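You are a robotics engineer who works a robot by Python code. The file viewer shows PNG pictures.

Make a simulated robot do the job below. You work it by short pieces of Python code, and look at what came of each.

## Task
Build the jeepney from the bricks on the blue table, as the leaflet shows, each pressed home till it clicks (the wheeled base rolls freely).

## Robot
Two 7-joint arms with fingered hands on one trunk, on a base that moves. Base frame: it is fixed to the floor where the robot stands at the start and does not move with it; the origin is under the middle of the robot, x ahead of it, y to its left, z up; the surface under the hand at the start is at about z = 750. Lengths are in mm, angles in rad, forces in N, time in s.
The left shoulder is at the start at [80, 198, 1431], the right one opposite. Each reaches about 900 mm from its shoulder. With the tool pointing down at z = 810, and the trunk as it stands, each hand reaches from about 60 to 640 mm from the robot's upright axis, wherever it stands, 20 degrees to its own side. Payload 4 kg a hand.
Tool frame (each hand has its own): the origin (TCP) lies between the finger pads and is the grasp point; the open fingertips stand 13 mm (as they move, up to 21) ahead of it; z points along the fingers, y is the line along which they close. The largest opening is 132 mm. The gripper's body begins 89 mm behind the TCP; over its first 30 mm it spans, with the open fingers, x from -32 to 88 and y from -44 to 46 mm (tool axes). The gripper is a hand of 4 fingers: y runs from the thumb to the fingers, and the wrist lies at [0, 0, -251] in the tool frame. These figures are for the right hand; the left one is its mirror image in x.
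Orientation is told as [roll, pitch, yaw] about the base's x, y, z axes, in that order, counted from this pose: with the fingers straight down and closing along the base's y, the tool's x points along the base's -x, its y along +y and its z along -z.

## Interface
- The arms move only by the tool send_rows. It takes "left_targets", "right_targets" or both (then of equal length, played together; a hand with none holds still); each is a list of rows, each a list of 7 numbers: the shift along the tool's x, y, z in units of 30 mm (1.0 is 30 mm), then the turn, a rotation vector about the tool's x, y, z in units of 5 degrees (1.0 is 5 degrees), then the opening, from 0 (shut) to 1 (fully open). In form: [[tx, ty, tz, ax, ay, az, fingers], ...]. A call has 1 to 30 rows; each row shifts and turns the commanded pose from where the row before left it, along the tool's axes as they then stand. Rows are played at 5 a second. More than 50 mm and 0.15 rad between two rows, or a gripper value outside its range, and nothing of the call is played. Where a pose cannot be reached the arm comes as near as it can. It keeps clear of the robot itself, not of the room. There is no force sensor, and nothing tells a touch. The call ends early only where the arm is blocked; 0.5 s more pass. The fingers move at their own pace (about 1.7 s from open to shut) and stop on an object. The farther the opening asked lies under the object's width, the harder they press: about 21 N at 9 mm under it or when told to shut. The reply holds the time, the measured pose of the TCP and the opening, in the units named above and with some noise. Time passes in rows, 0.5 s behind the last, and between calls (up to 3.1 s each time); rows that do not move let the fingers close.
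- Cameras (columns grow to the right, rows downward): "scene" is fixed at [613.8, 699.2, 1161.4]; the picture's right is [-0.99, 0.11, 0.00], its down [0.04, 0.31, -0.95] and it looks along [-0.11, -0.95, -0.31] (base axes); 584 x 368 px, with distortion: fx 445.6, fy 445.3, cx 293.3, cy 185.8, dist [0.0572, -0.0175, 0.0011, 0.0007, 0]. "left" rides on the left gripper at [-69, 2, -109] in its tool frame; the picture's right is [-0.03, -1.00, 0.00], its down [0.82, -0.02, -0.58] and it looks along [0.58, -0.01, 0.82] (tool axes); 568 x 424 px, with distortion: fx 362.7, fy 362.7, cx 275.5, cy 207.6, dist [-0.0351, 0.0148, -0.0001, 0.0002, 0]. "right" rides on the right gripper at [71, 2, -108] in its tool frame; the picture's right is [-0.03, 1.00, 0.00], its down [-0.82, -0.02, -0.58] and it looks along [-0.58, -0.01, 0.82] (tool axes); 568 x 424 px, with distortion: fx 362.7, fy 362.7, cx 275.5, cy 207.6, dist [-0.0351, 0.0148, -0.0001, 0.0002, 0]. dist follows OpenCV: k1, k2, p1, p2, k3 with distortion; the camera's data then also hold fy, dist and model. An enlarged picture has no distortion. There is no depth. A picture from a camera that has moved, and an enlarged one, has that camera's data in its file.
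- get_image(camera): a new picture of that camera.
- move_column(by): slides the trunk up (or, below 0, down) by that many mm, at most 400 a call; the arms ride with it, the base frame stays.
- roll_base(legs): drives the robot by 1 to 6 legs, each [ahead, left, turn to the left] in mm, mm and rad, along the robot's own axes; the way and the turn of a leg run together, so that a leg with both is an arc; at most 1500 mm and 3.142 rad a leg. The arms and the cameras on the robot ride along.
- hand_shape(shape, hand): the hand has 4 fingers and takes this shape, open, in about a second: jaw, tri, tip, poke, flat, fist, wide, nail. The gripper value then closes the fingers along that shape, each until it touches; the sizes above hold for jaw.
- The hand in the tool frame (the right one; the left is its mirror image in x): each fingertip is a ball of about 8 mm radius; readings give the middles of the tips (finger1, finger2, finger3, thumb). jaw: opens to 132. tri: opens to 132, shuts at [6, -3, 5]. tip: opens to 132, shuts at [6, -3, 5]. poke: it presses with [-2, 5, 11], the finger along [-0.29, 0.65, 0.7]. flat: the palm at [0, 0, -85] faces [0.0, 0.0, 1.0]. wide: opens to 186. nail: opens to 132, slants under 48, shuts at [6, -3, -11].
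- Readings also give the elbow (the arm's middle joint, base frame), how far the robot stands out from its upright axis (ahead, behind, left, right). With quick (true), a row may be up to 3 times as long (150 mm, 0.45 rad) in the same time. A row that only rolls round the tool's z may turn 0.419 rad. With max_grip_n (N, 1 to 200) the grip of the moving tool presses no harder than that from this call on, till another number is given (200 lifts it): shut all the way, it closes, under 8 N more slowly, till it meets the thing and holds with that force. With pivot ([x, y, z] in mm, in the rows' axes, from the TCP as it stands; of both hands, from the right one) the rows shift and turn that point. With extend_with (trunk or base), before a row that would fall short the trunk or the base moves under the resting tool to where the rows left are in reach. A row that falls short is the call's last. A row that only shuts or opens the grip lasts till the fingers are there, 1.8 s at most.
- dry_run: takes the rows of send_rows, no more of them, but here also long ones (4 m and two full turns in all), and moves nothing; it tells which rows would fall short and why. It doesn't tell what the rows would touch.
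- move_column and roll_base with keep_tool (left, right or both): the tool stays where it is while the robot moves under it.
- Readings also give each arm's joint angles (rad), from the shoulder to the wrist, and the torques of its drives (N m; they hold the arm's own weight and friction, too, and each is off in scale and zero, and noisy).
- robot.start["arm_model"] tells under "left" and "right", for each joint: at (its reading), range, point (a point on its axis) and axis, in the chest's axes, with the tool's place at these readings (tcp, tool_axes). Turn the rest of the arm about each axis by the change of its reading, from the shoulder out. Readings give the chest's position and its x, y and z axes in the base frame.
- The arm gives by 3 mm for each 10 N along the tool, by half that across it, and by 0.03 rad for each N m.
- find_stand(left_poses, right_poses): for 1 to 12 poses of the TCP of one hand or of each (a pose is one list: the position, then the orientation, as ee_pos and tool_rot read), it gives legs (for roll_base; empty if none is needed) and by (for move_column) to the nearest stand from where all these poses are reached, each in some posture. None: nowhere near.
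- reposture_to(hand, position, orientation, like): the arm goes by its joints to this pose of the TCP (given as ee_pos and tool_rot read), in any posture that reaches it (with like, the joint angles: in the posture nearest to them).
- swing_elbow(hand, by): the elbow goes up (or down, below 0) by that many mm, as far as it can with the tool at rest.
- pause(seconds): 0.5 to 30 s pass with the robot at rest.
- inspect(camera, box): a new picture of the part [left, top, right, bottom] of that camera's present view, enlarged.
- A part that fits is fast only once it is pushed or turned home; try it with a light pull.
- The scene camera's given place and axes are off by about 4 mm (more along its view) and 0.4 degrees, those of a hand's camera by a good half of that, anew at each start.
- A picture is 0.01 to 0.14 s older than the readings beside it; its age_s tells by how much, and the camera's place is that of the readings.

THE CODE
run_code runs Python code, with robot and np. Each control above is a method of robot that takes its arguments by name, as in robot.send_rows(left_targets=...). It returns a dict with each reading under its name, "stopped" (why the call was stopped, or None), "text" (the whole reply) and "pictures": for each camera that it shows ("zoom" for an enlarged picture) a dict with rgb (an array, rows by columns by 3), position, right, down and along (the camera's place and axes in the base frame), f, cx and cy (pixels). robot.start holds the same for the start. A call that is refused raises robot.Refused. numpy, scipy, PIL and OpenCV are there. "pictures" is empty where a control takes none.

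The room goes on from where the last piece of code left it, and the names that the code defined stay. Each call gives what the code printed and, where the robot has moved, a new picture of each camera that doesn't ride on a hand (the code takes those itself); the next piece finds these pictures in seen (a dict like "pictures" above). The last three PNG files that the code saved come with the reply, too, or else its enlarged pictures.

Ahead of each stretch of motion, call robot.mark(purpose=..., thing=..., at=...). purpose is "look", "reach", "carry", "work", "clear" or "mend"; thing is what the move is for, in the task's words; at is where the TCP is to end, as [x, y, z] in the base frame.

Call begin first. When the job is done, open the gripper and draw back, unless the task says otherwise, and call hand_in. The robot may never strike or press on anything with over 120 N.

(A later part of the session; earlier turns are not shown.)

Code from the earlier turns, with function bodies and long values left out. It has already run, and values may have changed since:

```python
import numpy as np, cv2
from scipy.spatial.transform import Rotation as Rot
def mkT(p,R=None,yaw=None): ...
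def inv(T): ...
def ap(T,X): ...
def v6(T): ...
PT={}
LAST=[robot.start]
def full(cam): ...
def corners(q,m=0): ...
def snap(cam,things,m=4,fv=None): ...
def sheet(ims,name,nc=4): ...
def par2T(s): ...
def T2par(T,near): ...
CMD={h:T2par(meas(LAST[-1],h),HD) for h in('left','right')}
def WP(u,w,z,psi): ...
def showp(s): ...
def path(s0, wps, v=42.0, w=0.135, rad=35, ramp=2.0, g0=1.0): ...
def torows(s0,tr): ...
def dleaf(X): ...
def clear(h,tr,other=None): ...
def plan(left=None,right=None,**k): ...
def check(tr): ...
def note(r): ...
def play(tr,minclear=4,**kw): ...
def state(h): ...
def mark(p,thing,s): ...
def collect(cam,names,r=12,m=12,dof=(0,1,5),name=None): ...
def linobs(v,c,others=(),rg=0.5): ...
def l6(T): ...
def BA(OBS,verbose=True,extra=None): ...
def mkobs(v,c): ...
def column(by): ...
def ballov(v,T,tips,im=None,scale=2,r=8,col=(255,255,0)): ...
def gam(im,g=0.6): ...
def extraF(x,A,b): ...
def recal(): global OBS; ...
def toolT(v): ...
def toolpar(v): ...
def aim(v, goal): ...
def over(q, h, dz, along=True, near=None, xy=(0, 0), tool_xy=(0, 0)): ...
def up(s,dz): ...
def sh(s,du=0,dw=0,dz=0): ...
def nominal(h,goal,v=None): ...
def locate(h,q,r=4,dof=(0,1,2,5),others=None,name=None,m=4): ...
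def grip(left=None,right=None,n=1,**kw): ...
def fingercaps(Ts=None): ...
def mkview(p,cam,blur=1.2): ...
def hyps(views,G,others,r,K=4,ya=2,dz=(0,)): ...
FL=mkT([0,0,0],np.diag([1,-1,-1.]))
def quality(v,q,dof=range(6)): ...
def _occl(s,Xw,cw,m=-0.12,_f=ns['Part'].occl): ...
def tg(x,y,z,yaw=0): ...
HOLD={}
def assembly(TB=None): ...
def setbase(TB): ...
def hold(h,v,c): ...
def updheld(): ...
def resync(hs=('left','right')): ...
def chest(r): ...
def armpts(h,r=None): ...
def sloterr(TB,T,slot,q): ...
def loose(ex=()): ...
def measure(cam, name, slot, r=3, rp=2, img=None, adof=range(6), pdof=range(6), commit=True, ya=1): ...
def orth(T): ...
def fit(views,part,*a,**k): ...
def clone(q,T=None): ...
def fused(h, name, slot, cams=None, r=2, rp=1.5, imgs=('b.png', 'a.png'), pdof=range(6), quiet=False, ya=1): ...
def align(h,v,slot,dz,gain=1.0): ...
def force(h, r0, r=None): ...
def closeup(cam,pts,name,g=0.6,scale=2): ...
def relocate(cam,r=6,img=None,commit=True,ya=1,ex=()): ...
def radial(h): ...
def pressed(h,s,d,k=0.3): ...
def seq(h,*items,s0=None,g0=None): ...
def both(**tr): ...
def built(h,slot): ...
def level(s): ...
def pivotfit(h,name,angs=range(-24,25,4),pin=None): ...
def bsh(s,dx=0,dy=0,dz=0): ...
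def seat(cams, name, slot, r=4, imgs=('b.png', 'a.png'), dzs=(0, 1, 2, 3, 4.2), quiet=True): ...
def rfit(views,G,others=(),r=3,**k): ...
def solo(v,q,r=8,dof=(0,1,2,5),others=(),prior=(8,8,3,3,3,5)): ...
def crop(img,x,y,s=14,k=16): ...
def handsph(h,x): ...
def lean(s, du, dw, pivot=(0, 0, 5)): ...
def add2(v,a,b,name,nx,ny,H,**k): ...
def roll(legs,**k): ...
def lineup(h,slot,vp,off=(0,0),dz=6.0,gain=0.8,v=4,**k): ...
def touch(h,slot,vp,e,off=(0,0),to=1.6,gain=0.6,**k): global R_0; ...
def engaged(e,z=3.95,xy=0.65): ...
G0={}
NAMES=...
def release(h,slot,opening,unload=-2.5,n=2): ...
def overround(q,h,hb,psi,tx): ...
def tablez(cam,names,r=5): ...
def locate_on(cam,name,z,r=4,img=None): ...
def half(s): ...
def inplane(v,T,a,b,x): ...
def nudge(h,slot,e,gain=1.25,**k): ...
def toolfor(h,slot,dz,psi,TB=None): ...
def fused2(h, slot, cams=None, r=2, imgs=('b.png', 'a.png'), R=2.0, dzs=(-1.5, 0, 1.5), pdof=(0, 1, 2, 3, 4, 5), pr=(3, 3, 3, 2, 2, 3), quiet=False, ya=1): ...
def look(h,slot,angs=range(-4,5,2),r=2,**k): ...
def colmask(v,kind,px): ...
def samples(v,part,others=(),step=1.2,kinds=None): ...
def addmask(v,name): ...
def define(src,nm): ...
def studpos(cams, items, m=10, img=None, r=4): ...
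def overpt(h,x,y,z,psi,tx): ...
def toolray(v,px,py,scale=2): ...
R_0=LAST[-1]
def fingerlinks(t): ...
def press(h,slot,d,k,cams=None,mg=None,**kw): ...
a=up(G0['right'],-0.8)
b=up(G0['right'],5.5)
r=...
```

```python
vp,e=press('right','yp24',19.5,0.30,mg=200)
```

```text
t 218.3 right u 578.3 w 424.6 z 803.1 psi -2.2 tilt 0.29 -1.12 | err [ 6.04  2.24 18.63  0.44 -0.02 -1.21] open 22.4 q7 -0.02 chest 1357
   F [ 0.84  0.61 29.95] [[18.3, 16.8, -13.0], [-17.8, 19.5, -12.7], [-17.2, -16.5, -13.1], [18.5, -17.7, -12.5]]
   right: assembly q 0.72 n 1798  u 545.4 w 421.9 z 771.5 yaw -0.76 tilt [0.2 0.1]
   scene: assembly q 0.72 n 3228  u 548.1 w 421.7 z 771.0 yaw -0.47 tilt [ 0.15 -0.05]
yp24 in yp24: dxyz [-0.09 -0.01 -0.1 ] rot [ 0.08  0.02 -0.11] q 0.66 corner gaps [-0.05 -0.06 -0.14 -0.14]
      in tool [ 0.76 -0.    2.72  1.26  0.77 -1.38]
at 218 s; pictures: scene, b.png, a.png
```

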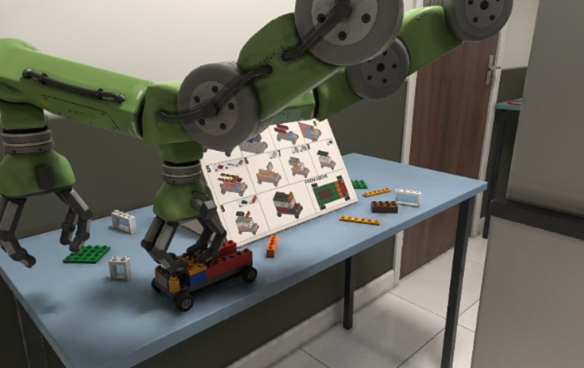

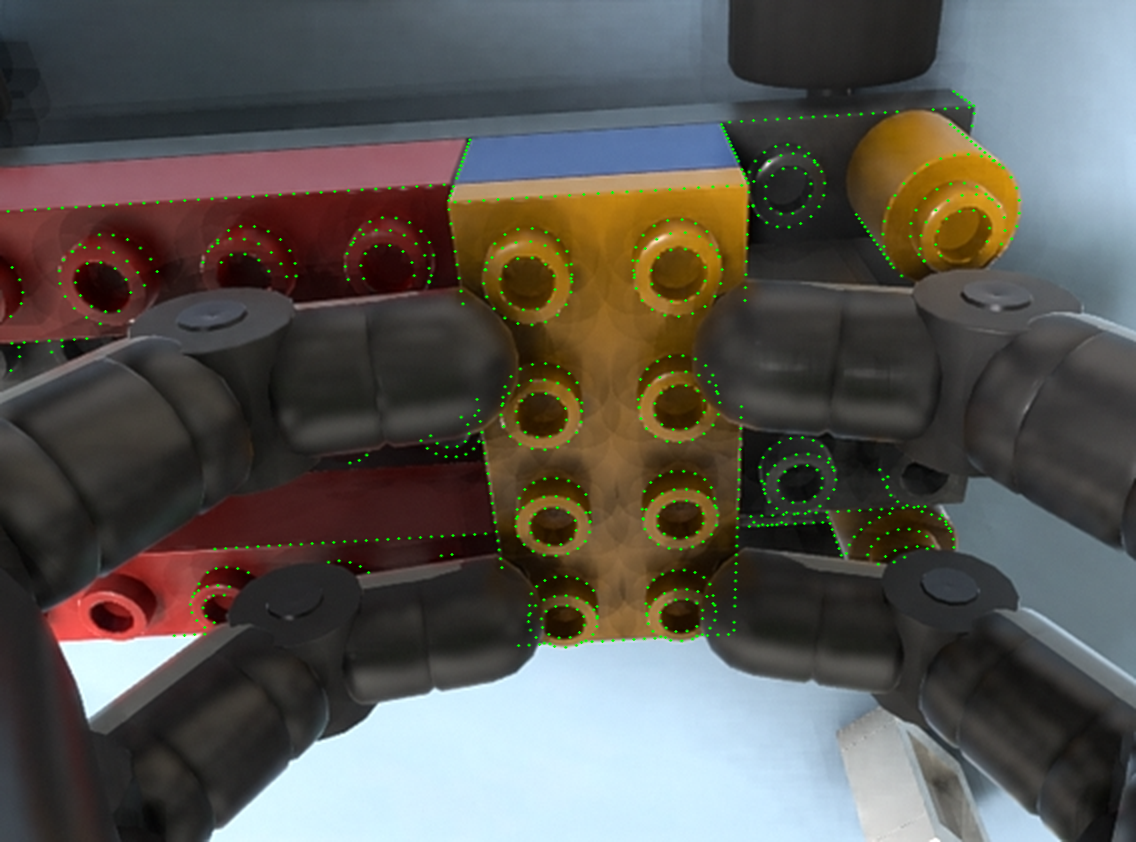

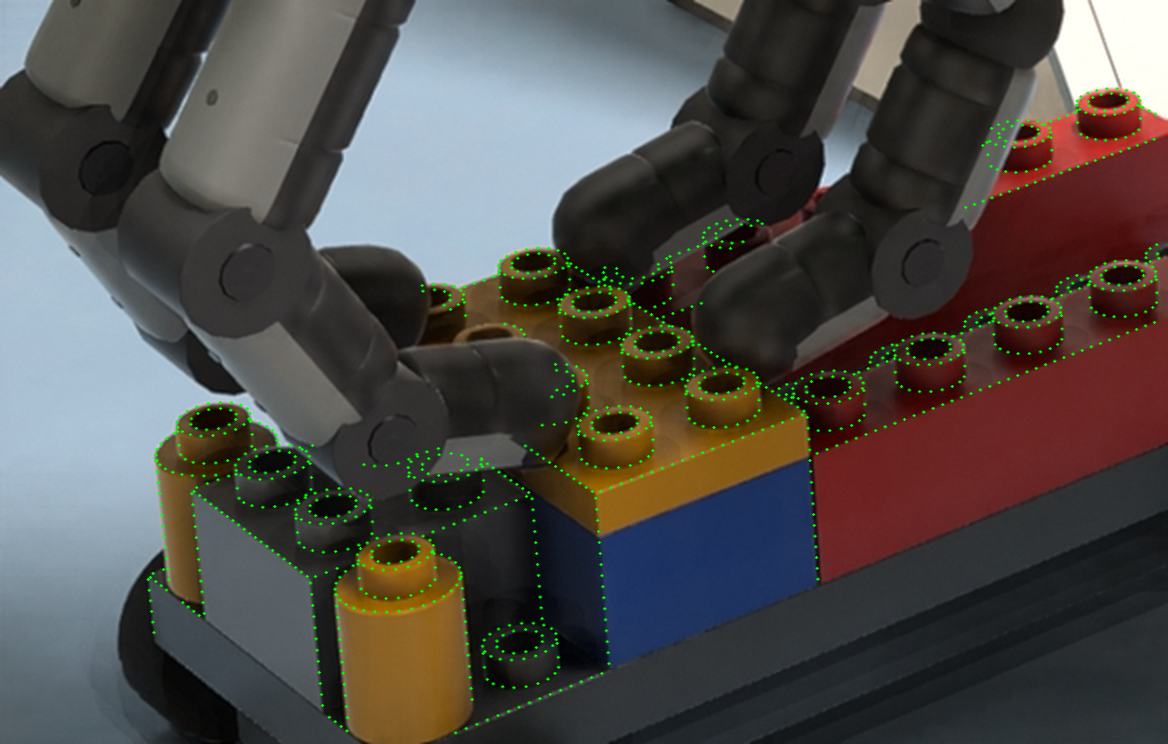

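```python
def overN(q,h,hb,**k): return over(q,h,hb-16,**k)
print(tablez('scene',['y16a','y16b','brown','win4b','orange']))
hov=overN(PT['y16a'],'right',25,near=20); print(showp(hov))
a=up(G0['right'],6); built('right','yp24'); mark('clear',NAMES['yp24'],up(a,35))
tr=plan(right=[(a,dict(v=7,r=2)),(level(sh(a,-15,0,38)),dict(v=16,g=27/132,r=25)),(sh(hov,70,5,50),dict(v=40,r=50)),(hov,dict(v=20))]); check(tr)
play({'right':tr['right'][:7]}) if False else None
```

```text
y16a    u 120.6 w 416.8 z 747.9  yaw(vs u) 117.8 0.83 702 0.2716757773558344
    y16b    u -82.0 w 514.4 z 746.9  yaw(vs u) 169.4 0.84 689 0.497492568999786
    brown   u 17.2 w 420.5 z 747.5  yaw(vs u) 135.7 0.74 818 0.35067224339514824
    win4b   u -59.5 w 401.9 z 748.7  yaw(vs u) 111.5 0.88 565 0.1978399871234755
    orange  u 372.0 w 446.0 z 746.8  yaw(vs u) 41.7 0.89 540 0.36030995979189134
747.9438847702369
u 120.7 w 416.8 z 762.1 psi 27.8 tilt 0.00 0.00
right 21 rows; clearance leaflet/other hand (np.float64(44.6), np.float64(83.8))
every row is in reach
right fingertips at the last pose, as now bent (base frame): [[339.0, -237.0, 776.0], [372.0, -251.0, 776.0], [357.0, -283.0, 776.0], [324.0, -269.0, 776.0]]
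at 218 s; pictures: scene, 992_zoom.png, 993_zoom.png, 994_zoom.png
```

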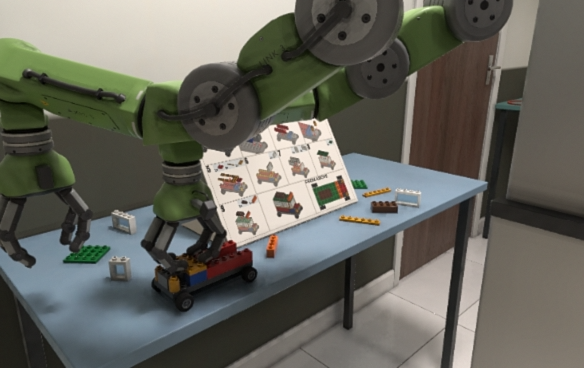

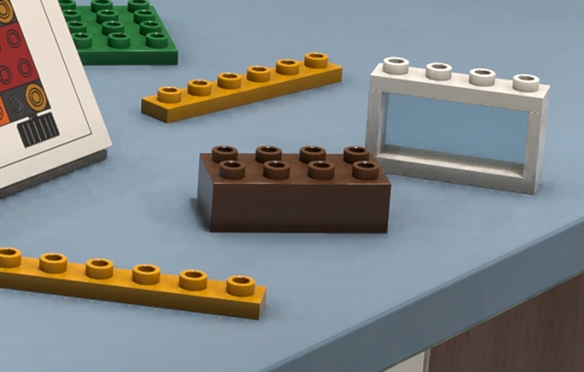

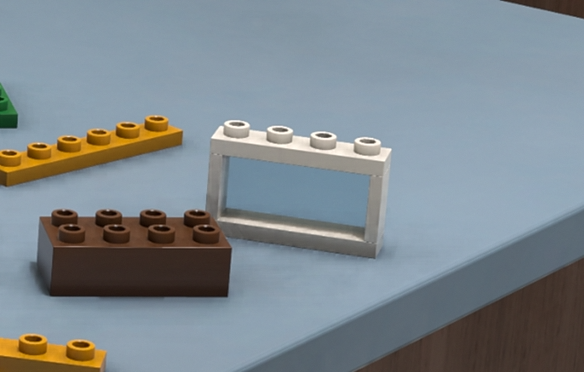

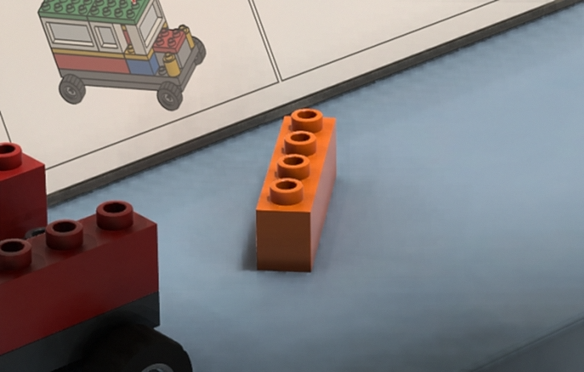

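```python
a=up(G0['right'],10); mark('clear',NAMES['yp24'],a)
play(plan(right=[(a,dict(v=8))]))
mark('reach',NAMES['y16F'],up(hov,-16))
tr=plan(right=[(level(sh(a,-15,0,34)),dict(v=18,g=27/132,r=25)),(sh(hov,70,5,52),dict(v=40,r=50)),(hov,dict(v=20))])
r=play(tr); print(r['right_fingertips'])
relocate('scene',img='a.png'); seat(['scene'],'yp24','yp24',imgs=(None,),dzs=(0,1))
v,c=locate('right',PT['y16a'],r=5,name='b.png',m=12)
```

```text
t 220.0 right u 577.6 w 424.8 z 812.2 psi -2.4 tilt 0.27 -0.09 | err [ 0.41 -0.83  1.63  0.21 -0.04 -0.18] open 19.1 q7 0.02 chest 1356
t 224.5 right u 119.8 w 416.9 z 763.3 psi 27.9 tilt 0.00 -0.13 | err [-0.96  0.04  1.23  0.08  0.   -0.13] open 24.8 q7 -1.46 chest 1356
[[18.0, 21.9, -10.4], [-17.6, 21.0, -11.7], [-18.3, -21.3, -11.4], [17.7, -21.4, -11.0]]
   scene: assembly q 0.78 n 2752  u 541.1 w 420.6 z 771.3 yaw -1.89 tilt [-0.14 -0.09]
   scene: assembly q 0.76 n 3814  u 541.0 w 420.6 z 771.2 yaw -1.93 tilt [-0.15 -0.04]
yp24 in yp24: dxyz [-0.12  0.07  0.08] rot [ 0.06 -0.09 -0.08] q 0.84 corner gaps [0.08 0.14 0.02 0.07]
right y16a    u 118.5 w 415.8 z 748.6  yaw(vs u) 117.8 n 646 inl 0.84 rms 0.33 | in tool [-1.    0.74 15.89]
at 224 s; pictures: scene, a.png, b.png
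```

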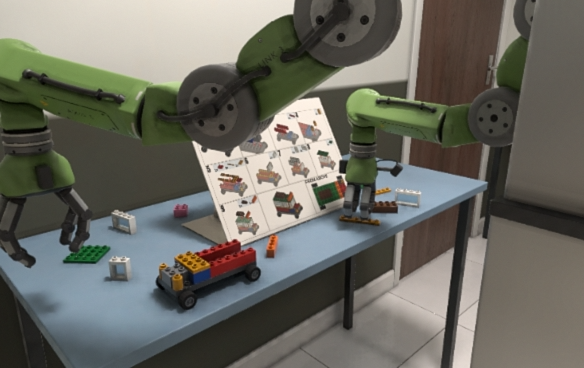

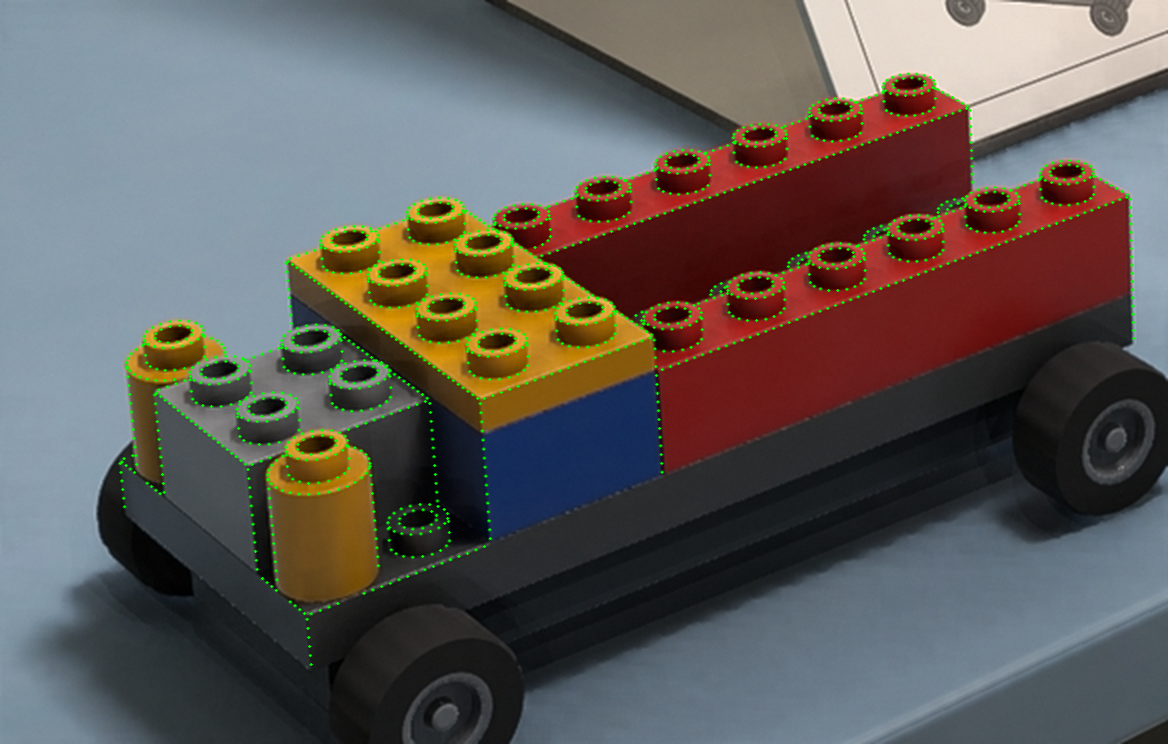

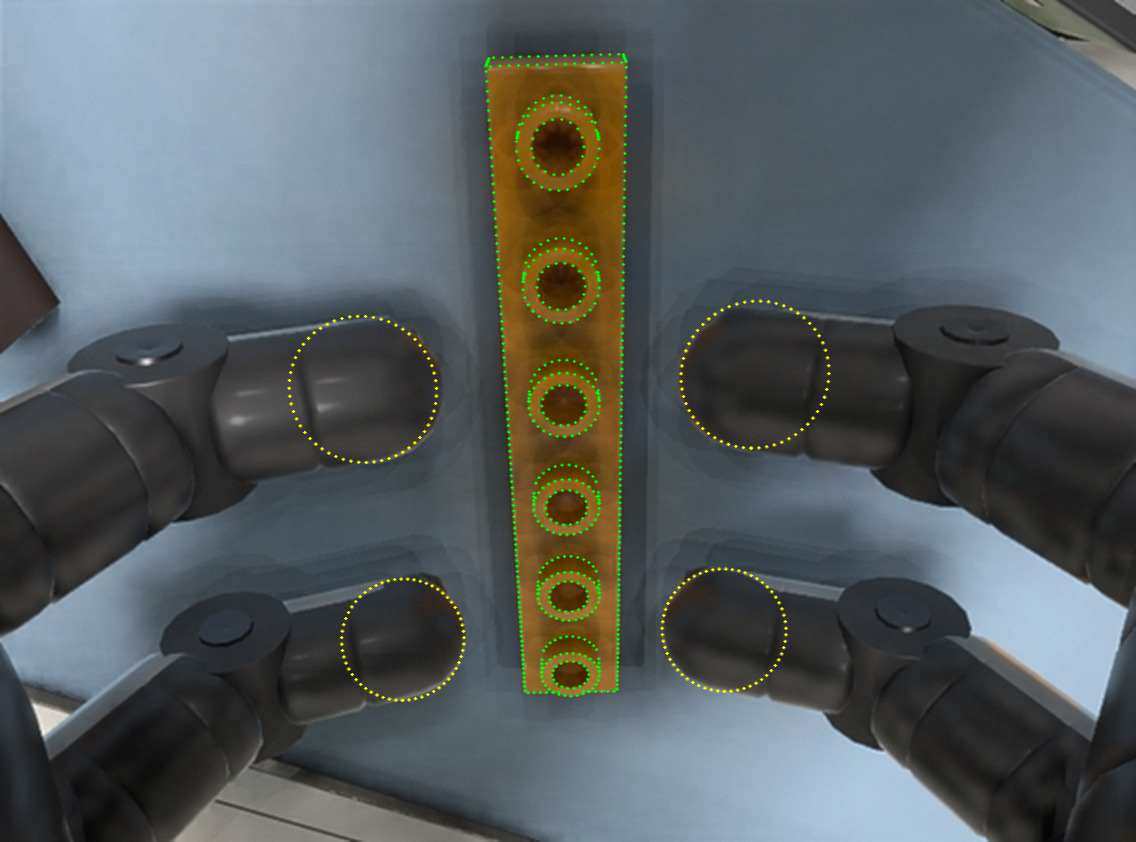

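```python
def naildown(h,v,c,hb=8.2,g=None,**k):
    global R_0
    R_0=LAST[-1]; s=nominal(h,overN(c,h,hb,**k),v); o=dict(v=7,r=3); 
    if g: o['g']=g/132
    r=play(plan(**{h:[(up(s,6),o),(s,dict(v=3))]})); print(r[h+'_fingertips'],force(h,R_0))
    v,c=locate(h,c,r=4,m=12); PT[c.name].T=c.T; return v,c
def nailshut(h,name,mg=5,g=0,img='b.png'):
    r=grip(**{h:g},n=3,max_grip_n=mg); print(r[h+'_fingertips'],force(h,R_0))
    v,c=locate(h,PT[name],r=3,name=img,m=20,dof=range(6)); hold(h,v,c); print('   in tool',v6(HOLD[h][1]@FL)); return v,c
def liftcheck(h,dz=16,v=6,img='b.png'):
    name=HOLD[h][0]; r=play(plan(**{h:[(up(CMD[h],dz),dict(v=v))]})); print(r[h+'_fingertips'])
    T0=PT[name].T.copy(); updheld(); q=clone(PT[name]); q.T[2,3]-=2.0
    v,c=locate(h,q,r=3,name=img,m=20,dof=range(6)); print('   in tool',v6(inv(toolT(v))@c.T@FL),'rose',c.T[2,3]-T0[2,3]); hold(h,v,c); return v,c
v,c=naildown('right',v,c,g=24)
v,c=nailshut('right','y16a')
```

```text
t 225.9 right u 121.6 w 417.9 z 747.2 psi 27.8 tilt -0.13 0.12 | err [-0.2   0.5   3.82  0.06 -0.13  0.12] open 24.8 q7 -1.50 chest 1356
[[18.0, 19.8, -11.1], [-18.9, 20.1, -11.2], [-17.9, -20.3, -10.9], [18.6, -19.8, -10.5]] [ 0.   -1.7   6.44]
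right y16a    u 120.4 w 416.5 z 749.5  yaw(vs u) 117.7 n 643 inl 0.86 rms 0.33 | in tool [ 0.1   0.26 -1.42]
t 227.0 right u 121.3 w 418.5 z 746.1 psi 27.8 tilt -0.13 0.12 | err [-0.55  1.12  2.72  0.06 -0.13  0.12] open 14.0 q7 -1.50 chest 1355
[[18.5, 13.7, -11.3], [-16.9, 12.8, -11.5], [-17.9, -13.0, -12.1], [18.2, -14.5, -11.8]] [ 0.29 -0.11  3.57]
right y16a    u 119.5 w 416.8 z 749.1  yaw(vs u) 118.3 n 643 inl 0.73 rms 0.39 | in tool [ 0.17 -0.18 -1.88]
   in tool [ 0.17 -0.18 -1.88 -0.2  -0.25 -0.48]
at 227 s; pictures: scene, b.png
```

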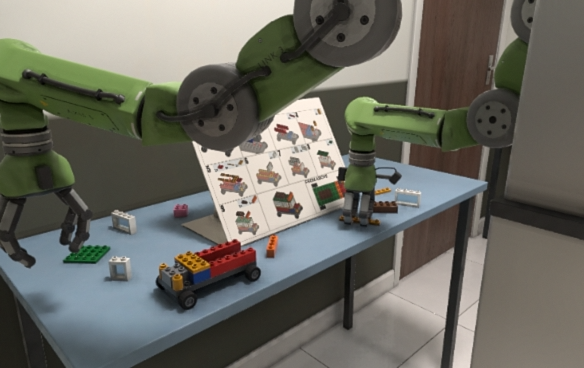

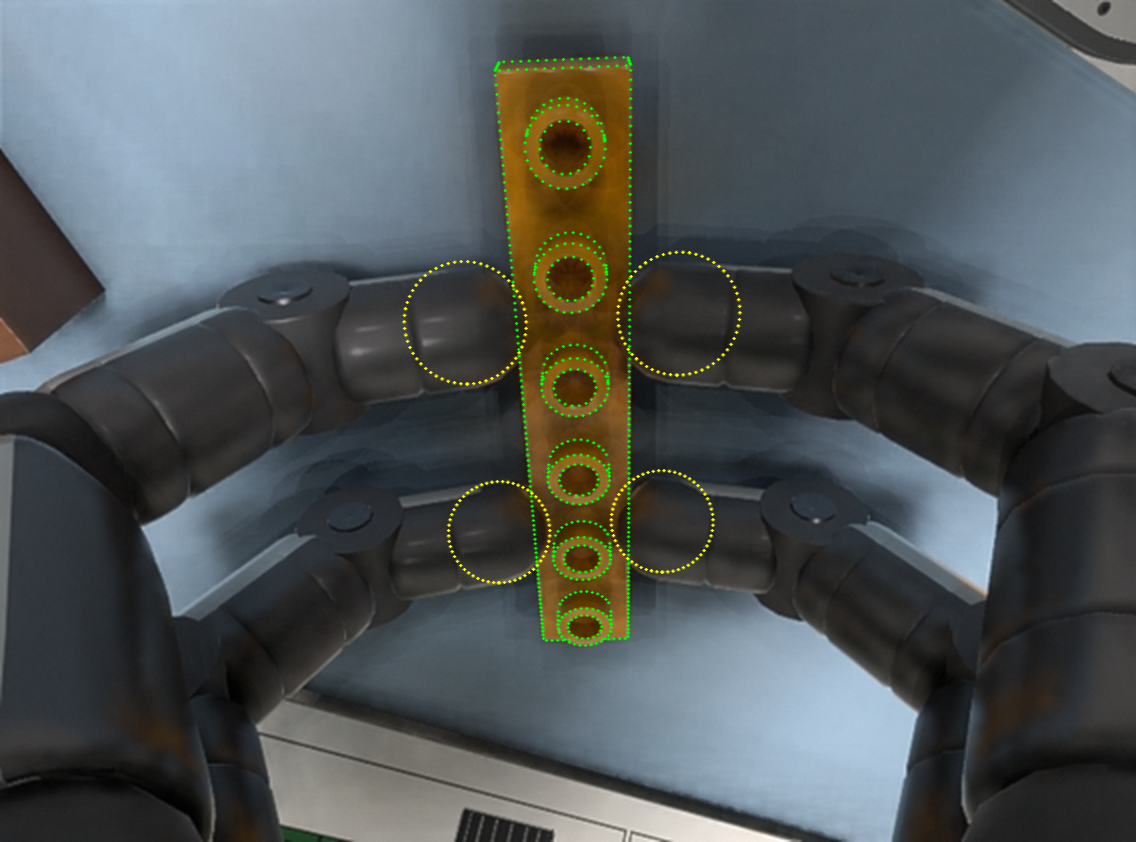

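```python
mark('carry',NAMES['y16F'],toolfor('right','y16F',0,90))
v,c=liftcheck('right',18)
```

```text
t 228.5 right u 120.6 w 415.6 z 762.5 psi 27.8 tilt -0.18 0.02 | err [-1.23 -1.78  1.12  0.06 -0.18  0.02] open 13.0 q7 -1.46 chest 1355
[[18.9, 12.0, -11.7], [-16.9, 12.8, -11.5], [-17.8, -13.0, -12.2], [18.3, -14.1, -12.3]]
right y16a    u 118.7 w 416.7 z 762.6  yaw(vs u) 119.5 n 643 inl 0.7 rms 0.41 | in tool [ 0.25 -0.37  1.44]
   in tool [ 0.25 -0.37  1.44  0.99 -0.55 -1.75] rose 13.503575230274578
at 228 s; pictures: scene, b.png
```

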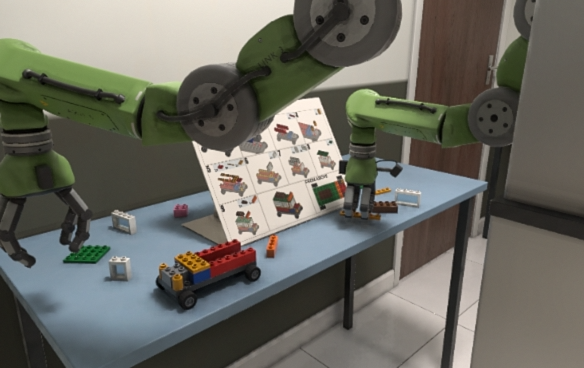

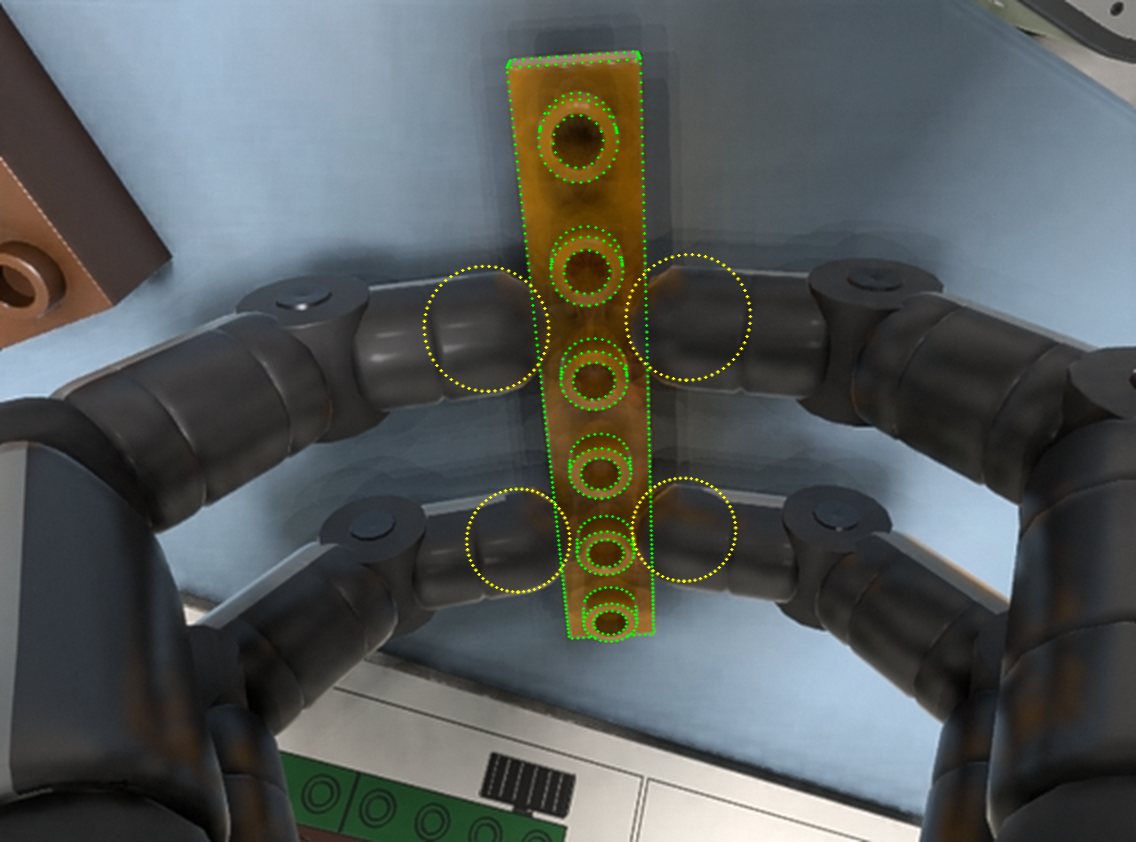

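```python
relocate('scene')
hov=bsh(level(toolfor('right','y16F',14,90)),-3,0); hov=sh(hov,-1,1.5,-1); print(showp(hov))
tr=plan(right=[(sh(CMD['right'],25,5,62),dict(v=18,r=35)),(sh(hov,-60,-10,17),dict(v=30,r=40)),(hov,dict(v=14))],ramp=3); check(tr)
r=play(tr); print(r['right_fingertips'])
vp,e=look('right','y16F',r=5)
```

```text
scene: assembly q 0.78 n 2754  u 541.0 w 420.7 z 771.2 yaw -1.88 tilt [-0.19 -0.09]
u 504.5 w 444.6 z 814.5 psi 86.4 tilt 0.00 0.00
right 21 rows; clearance leaflet/other hand (np.float64(48.7), np.float64(141.6))
every row is in reach
right fingertips at the last pose, as now bent (base frame): [[648.0, -50.0, 828.0], [678.0, -29.0, 828.0], [692.0, -50.0, 828.0], [663.0, -71.0, 828.0]]
t 233.1 right u 504.0 w 443.5 z 815.0 psi 86.2 tilt 0.02 -0.13 | err [-0.48 -1.07  0.51 -0.21  0.02 -0.13] open 12.0 q7 -1.55 chest 1355
[[18.9, 12.0, -11.7], [-16.9, 12.8, -11.5], [-17.8, -13.0, -12.2], [18.3, -14.1, -12.3]]
   right: assembly q 0.74 n 3676  u 537.6 w 422.7 z 771.0 yaw -2.10 tilt [-0.37  0.14]
   scene: assembly q 0.73 n 4373  u 541.0 w 420.8 z 771.4 yaw -1.82 tilt [-0.33 -0.06]
y16a vs y16F: dxyz [-3.81  0.25 15.24] rot [ 1.47 -0.85  0.26] q 0.67 | others [(0.67, [-3.8, 0.3, 15.2]), (0.67, [-3.8, 0.3, 15.2])]
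      in tool [ 0.35 -0.26  1.45 -1.2  -0.48 -1.86]
at 233 s; pictures: scene, b.png, a.png
```

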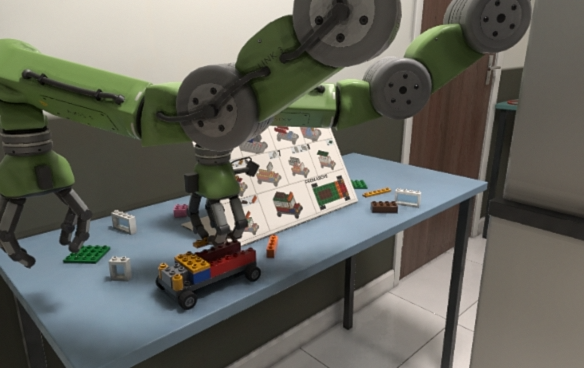

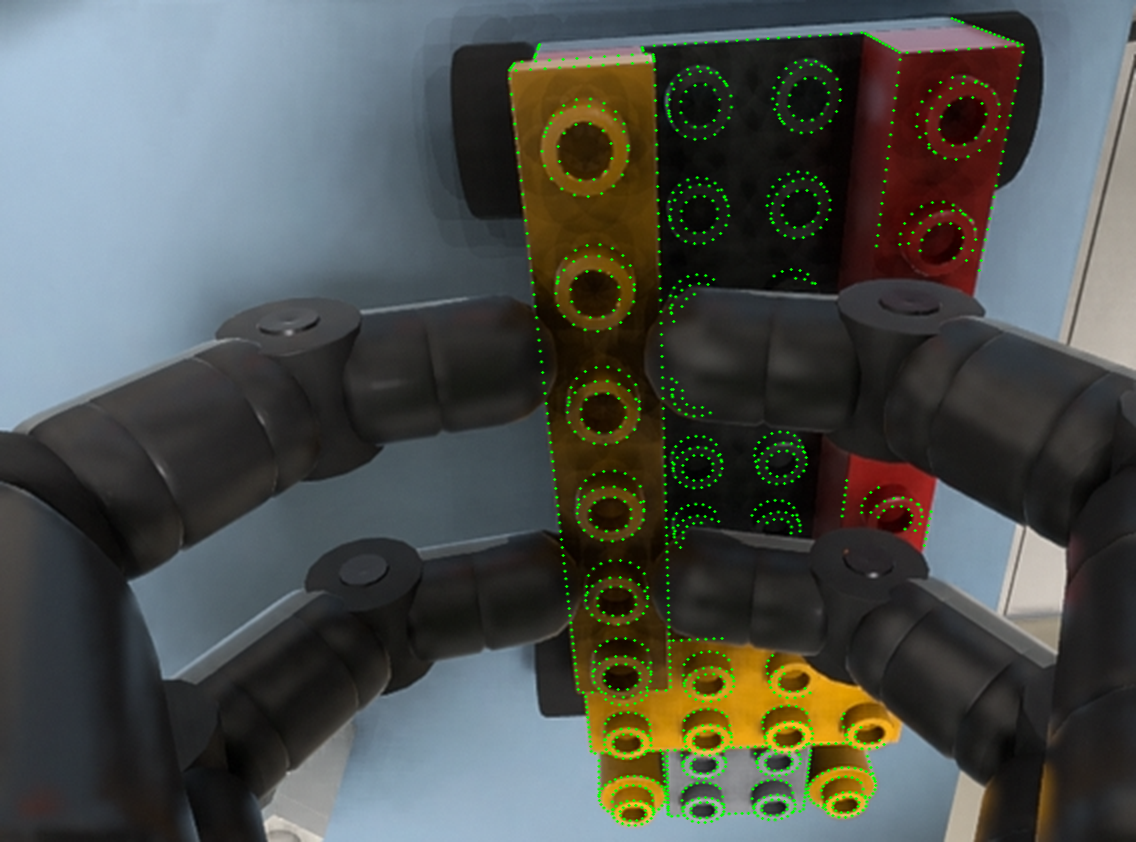

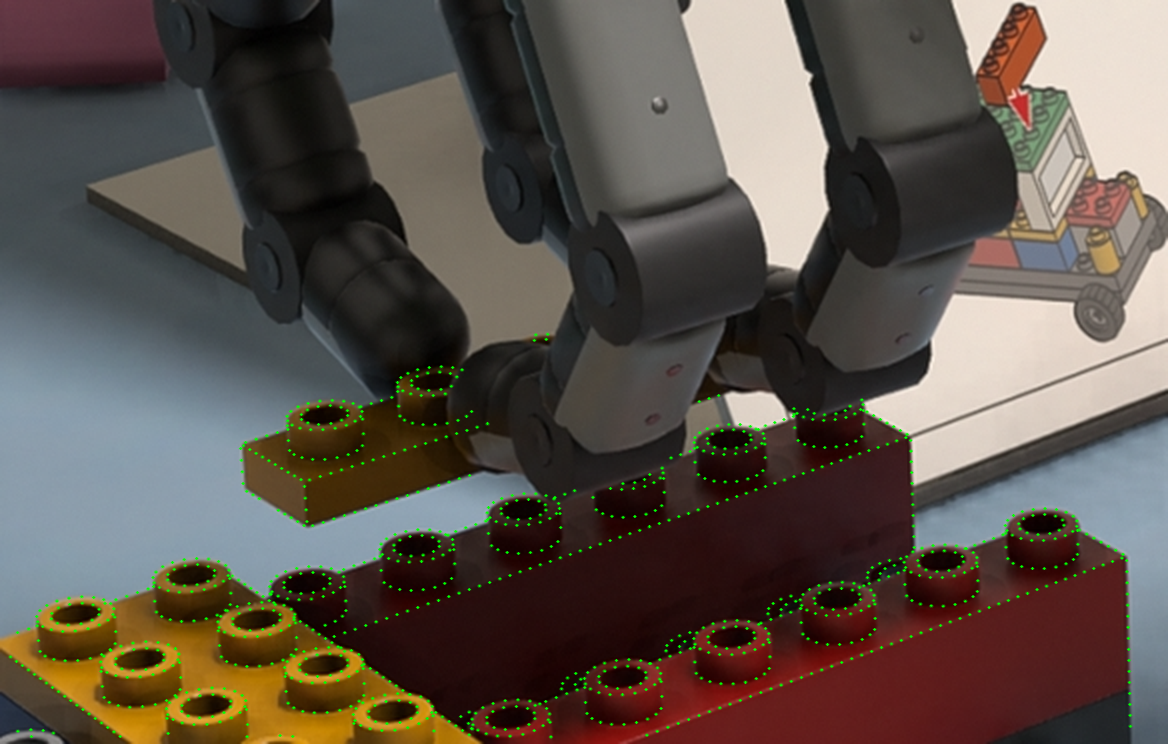

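```python
def setroll(h,val=0.0,zc=4.0):
    n,T=HOLD[h]; e=v6(T@FL); a=np.radians(val-e[3]); Rm=Rot.from_rotvec([a,0,0]).as_matrix(); p=ap(T,[0,0,zc]); HOLD[h]=(n,mkT(p-Rm@p,Rm)@T); print('in tool',v6(HOLD[h][1]@FL))
setroll('right',-0.3)
vp,e=lineup('right','y16F',vp,off=(-1.0,0),dz=5.9,gain=0.9,v=4,pr=(3,3,3,0.7,2,3))
```

```text
in tool [ 0.35 -0.32  1.45 -0.3  -0.47 -1.86]
t 234.6 right u 508.2 w 443.8 z 806.4 psi 86.3 tilt -0.89 0.31 | err [ 0.97 -1.07  1.27  0.17 -0.04 -0.  ] open 12.0 q7 -1.56 chest 1355
   right: assembly q 0.76 n 3474  u 537.2 w 421.4 z 771.4 yaw -2.03 tilt [-0.29  0.08]
   scene: assembly q 0.71 n 3922  u 541.0 w 420.7 z 771.5 yaw -1.80 tilt [-0.31  0.  ]
y16a vs y16F: dxyz [-0.77 -0.13  5.07] rot [ 0.66 -0.41  0.28] q 0.69 | others [(0.69, [-0.8, -0.1, 5.1]), (0.69, [-0.8, -0.1, 5.1])]
      in tool [ 0.27 -0.39  1.56 -0.86 -0.9  -1.93]
at 235 s; pictures: scene, b.png, a.png
```

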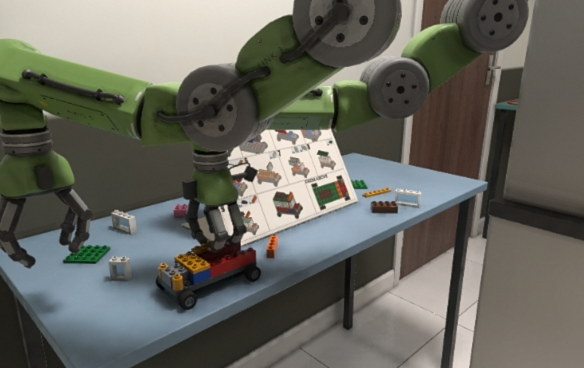

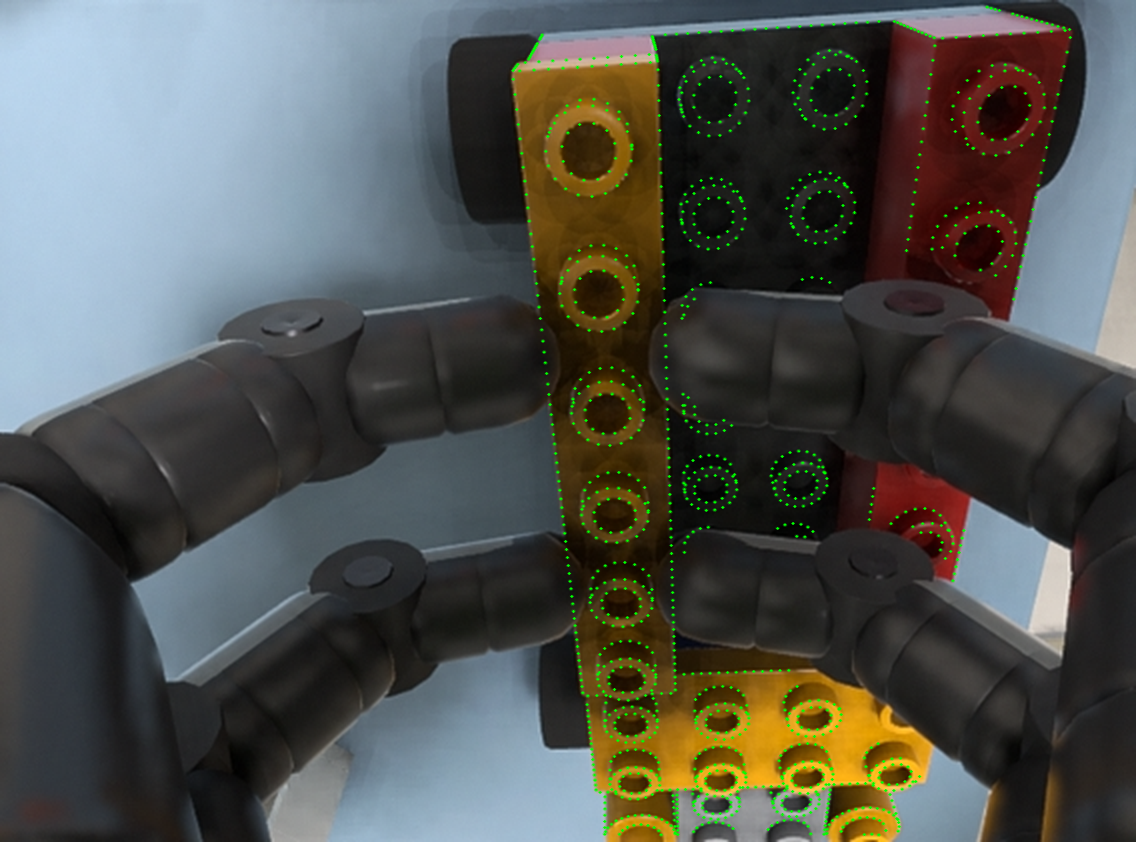

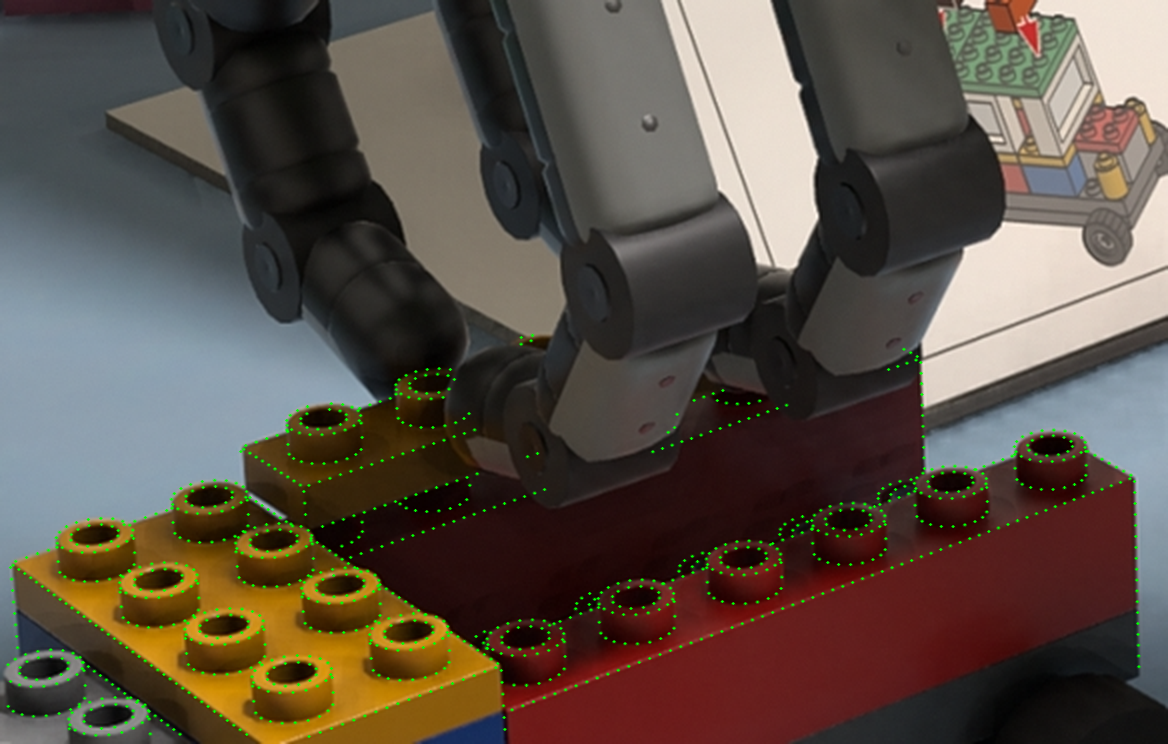

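```python
vp,e=touch('right','y16F',vp,e,off=(-0.15,0.25),to=1.7,gain=0.6,pr=(3,3,3,0.7,2,3))
if engaged(e): vp,e=press('right','y16F',17,0.29,mg=8)
```

```text
t 235.9 right u 506.7 w 442.8 z 804.1 psi 85.9 tilt -1.38 0.33 | err [-1.17 -1.71  2.35  0.06 -0.06  0.05] open 13.1 q7 -1.55 chest 1355
   F [-0.98 -1.13  2.91]
   right: assembly q 0.77 n 3486  u 538.8 w 423.4 z 771.9 yaw -2.16 tilt [-0.32  0.  ]
   scene: assembly q 0.72 n 3847  u 540.7 w 420.9 z 771.2 yaw -1.93 tilt [-0.3   0.02]
y16a vs y16F: dxyz [0.08 0.03 3.6 ] rot [ 0.75  0.58 -0.12] q 0.69 | others [(0.69, [0.1, 0.0, 3.6]), (0.69, [0.1, 0.0, 3.6])]
      in tool [ 0.31 -0.39  1.24 -1.41 -0.28 -1.9 ]
t 237.5 right u 508.4 w 442.9 z 800.5 psi 85.9 tilt -1.53 -0.38 | err [ 4.26  1.6  14.05  0.06 -0.22 -0.66] open 13.9 q7 -1.57 chest 1355
   F [-1.71  1.01 23.2 ] [[18.2, 12.6, -12.4], [-16.9, 12.8, -11.5], [-17.8, -13.0, -12.2], [17.5, -15.7, -13.2]]
   right: assembly q 0.77 n 3433  u 537.0 w 423.7 z 772.2 yaw -2.22 tilt [-0.3   0.09]
   scene: assembly q 0.72 n 3762  u 540.4 w 421.0 z 771.3 yaw -1.95 tilt [-0.35  0.06]
y16a in y16F: dxyz [ 0.01  0.1  -0.22] rot [0.94 0.07 0.1 ] q 0.69 corner gaps [-0.28 -0.03 -0.4  -0.15]
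      in tool [ 0.35 -0.32 -0.14 -2.04 -0.27 -2.08]
at 238 s; pictures: scene, b.png, a.png
```

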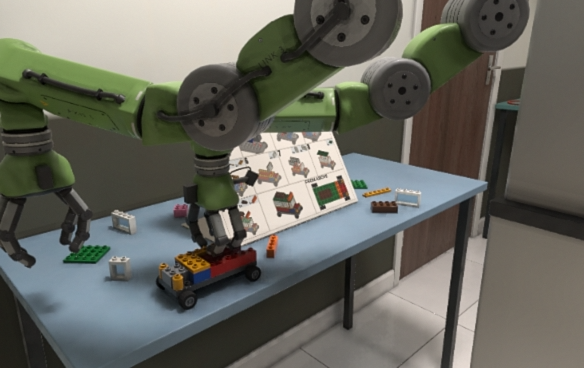

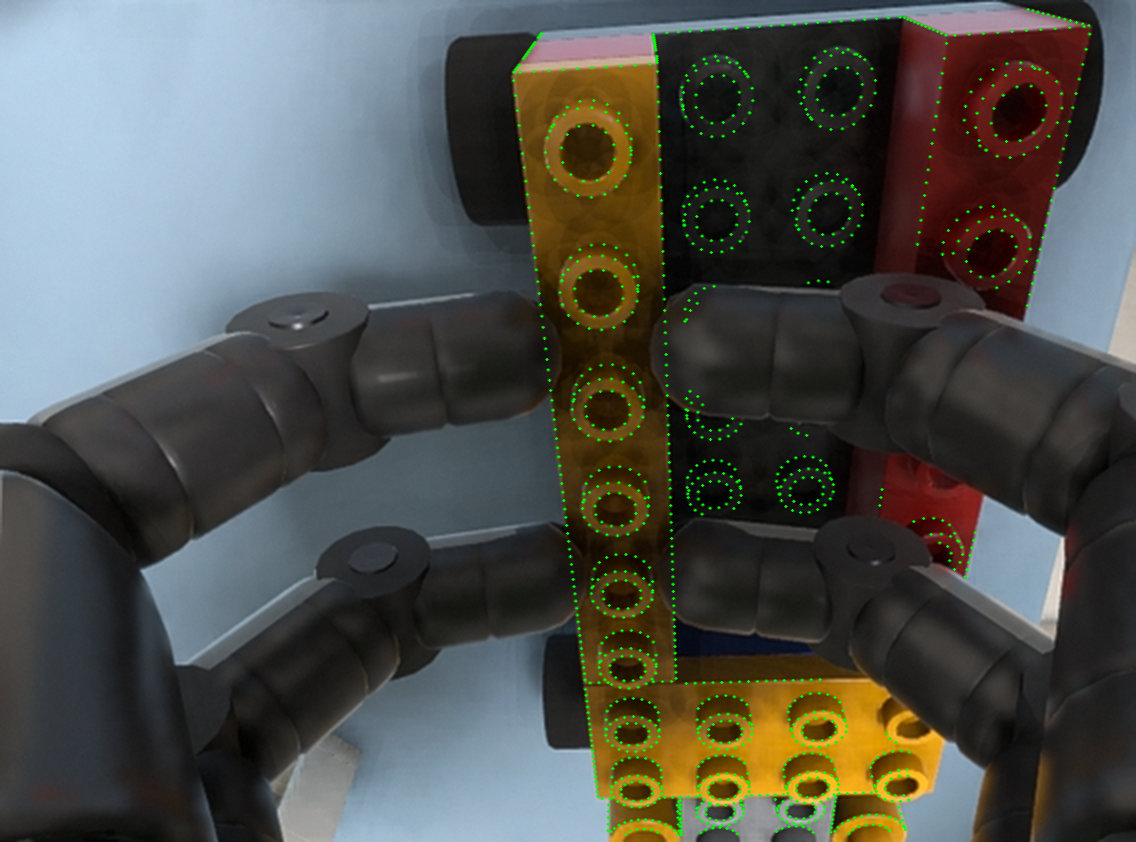

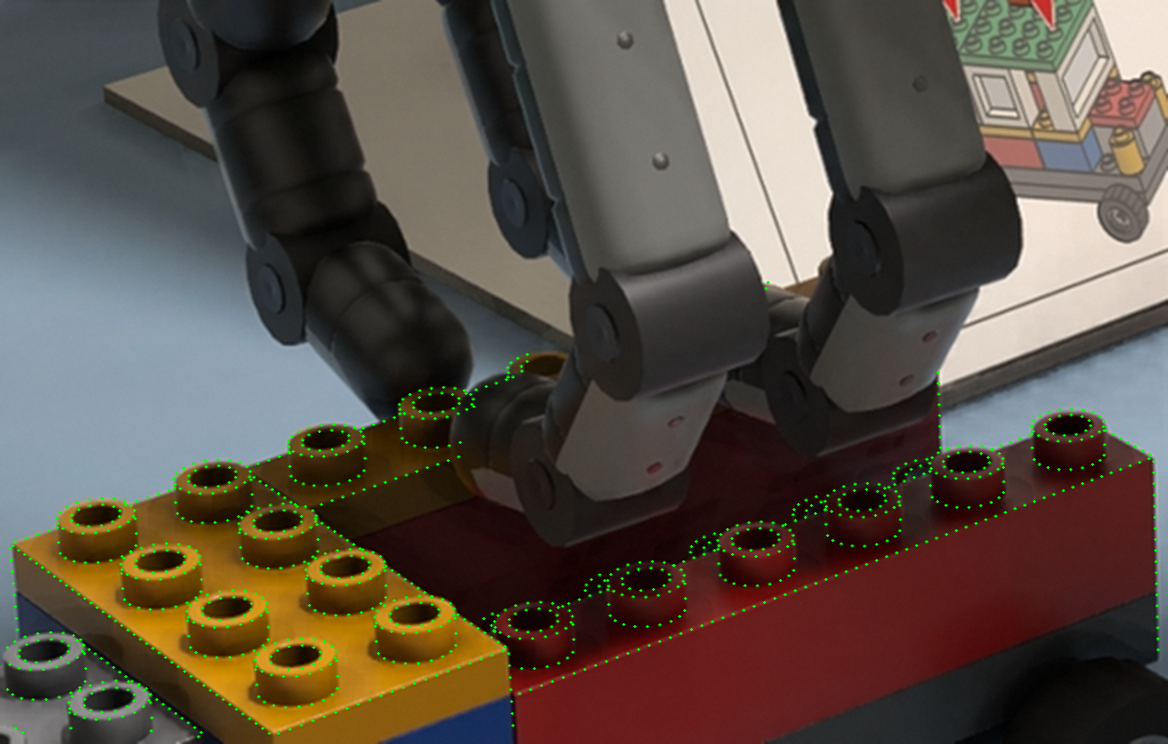

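```python
a=up(G0['right'],-1.5)
hov=overN(PT['y16b'],'right',27,near=80); print(showp(hov))
w_=[(level(sh(a,-12,0,42)),dict(v=16,r=25)),(WP(60,430,840,82),dict(v=42,r=80)),(sh(hov,5,-8,62),dict(v=36,r=30)),(hov,dict(v=20))]
t2=path(a,w_,g0=24/132); print(len(t2),clear('right',t2))
t1=seq('right',('move',[(a,dict(v=6))]),('grip',24,2),('wait',1))
full_=np.vstack([t1[-1:],t2]); print(robot.dry_run(right_targets=torows(CMD['right'],full_[:30]))['text'])
```

```text
u -79.4 w 512.4 z 764.1 psi 79.4 tilt 0.00 0.00
22 (np.float64(32.5), np.float64(136.7))
every row is in reach
right fingertips at the last pose, as now bent (base frame): [[225.0, -454.0, 778.0], [257.0, -437.0, 777.0], [269.0, -461.0, 777.0], [238.0, -479.0, 778.0]]
at 238 s; pictures: scene
```

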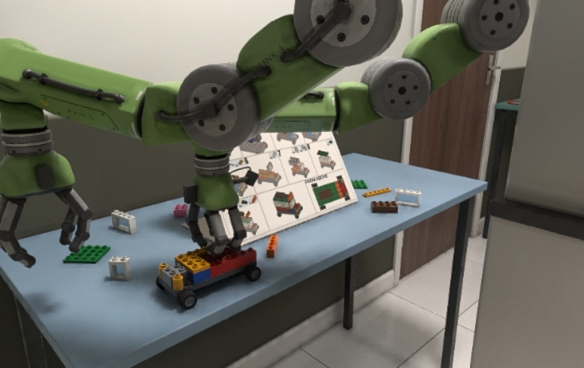

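```python
a=release('right','y16F',24,unload=-1.5)
mark('reach',NAMES['y16N'],up(hov,-18))
r=play(plan(right=w_)); print(r['right_fingertips'])
relocate('scene',img='a.png'); seat(['scene'],'y16a','y16F',imgs=(None,),dzs=(0,1))
v,c=locate('right',PT['y16b'],r=6,name='b.png',m=25)
```

```text
t 240.0 right u 507.6 w 444.8 z 800.2 psi 85.8 tilt -1.44 0.43 | err [-0.32  0.32  1.65  0.   -0.13  0.15] open 21.9 q7 -1.56 chest 1355
[[18.5, 18.9, -11.1], [-17.4, 18.8, -11.1], [-17.9, -20.6, -10.9], [18.9, -19.9, -10.7]]
t 245.5 right u -80.5 w 513.2 z 764.4 psi 79.7 tilt 0.08 0.23 | err [-1.11  0.81  0.33  0.3   0.08  0.23] open 21.9 q7 -2.86 chest 1352
[[18.2, 20.2, -11.3], [-17.6, 20.1, -11.2], [-17.9, -20.6, -10.9], [18.9, -19.9, -10.7]]
   scene: assembly q 0.79 n 2779  u 540.6 w 420.8 z 771.1 yaw -1.95 tilt [-0.22 -0.09]
   scene: assembly q 0.79 n 3987  u 540.8 w 420.5 z 771.4 yaw -1.89 tilt [-0.38 -0.1 ]
y16a in y16F: dxyz [-0.1   0.05 -0.22] rot [ 0.18 -0.02  0.11] q 0.87 corner gaps [-0.26 -0.21 -0.23 -0.18]
right y16b    u -80.3 w 512.4 z 749.4  yaw(vs u) 169.2 n 645 inl 0.84 rms 0.35 | in tool [-1.53  1.61 16.41]
at 246 s; pictures: scene, a.png, b.png
```

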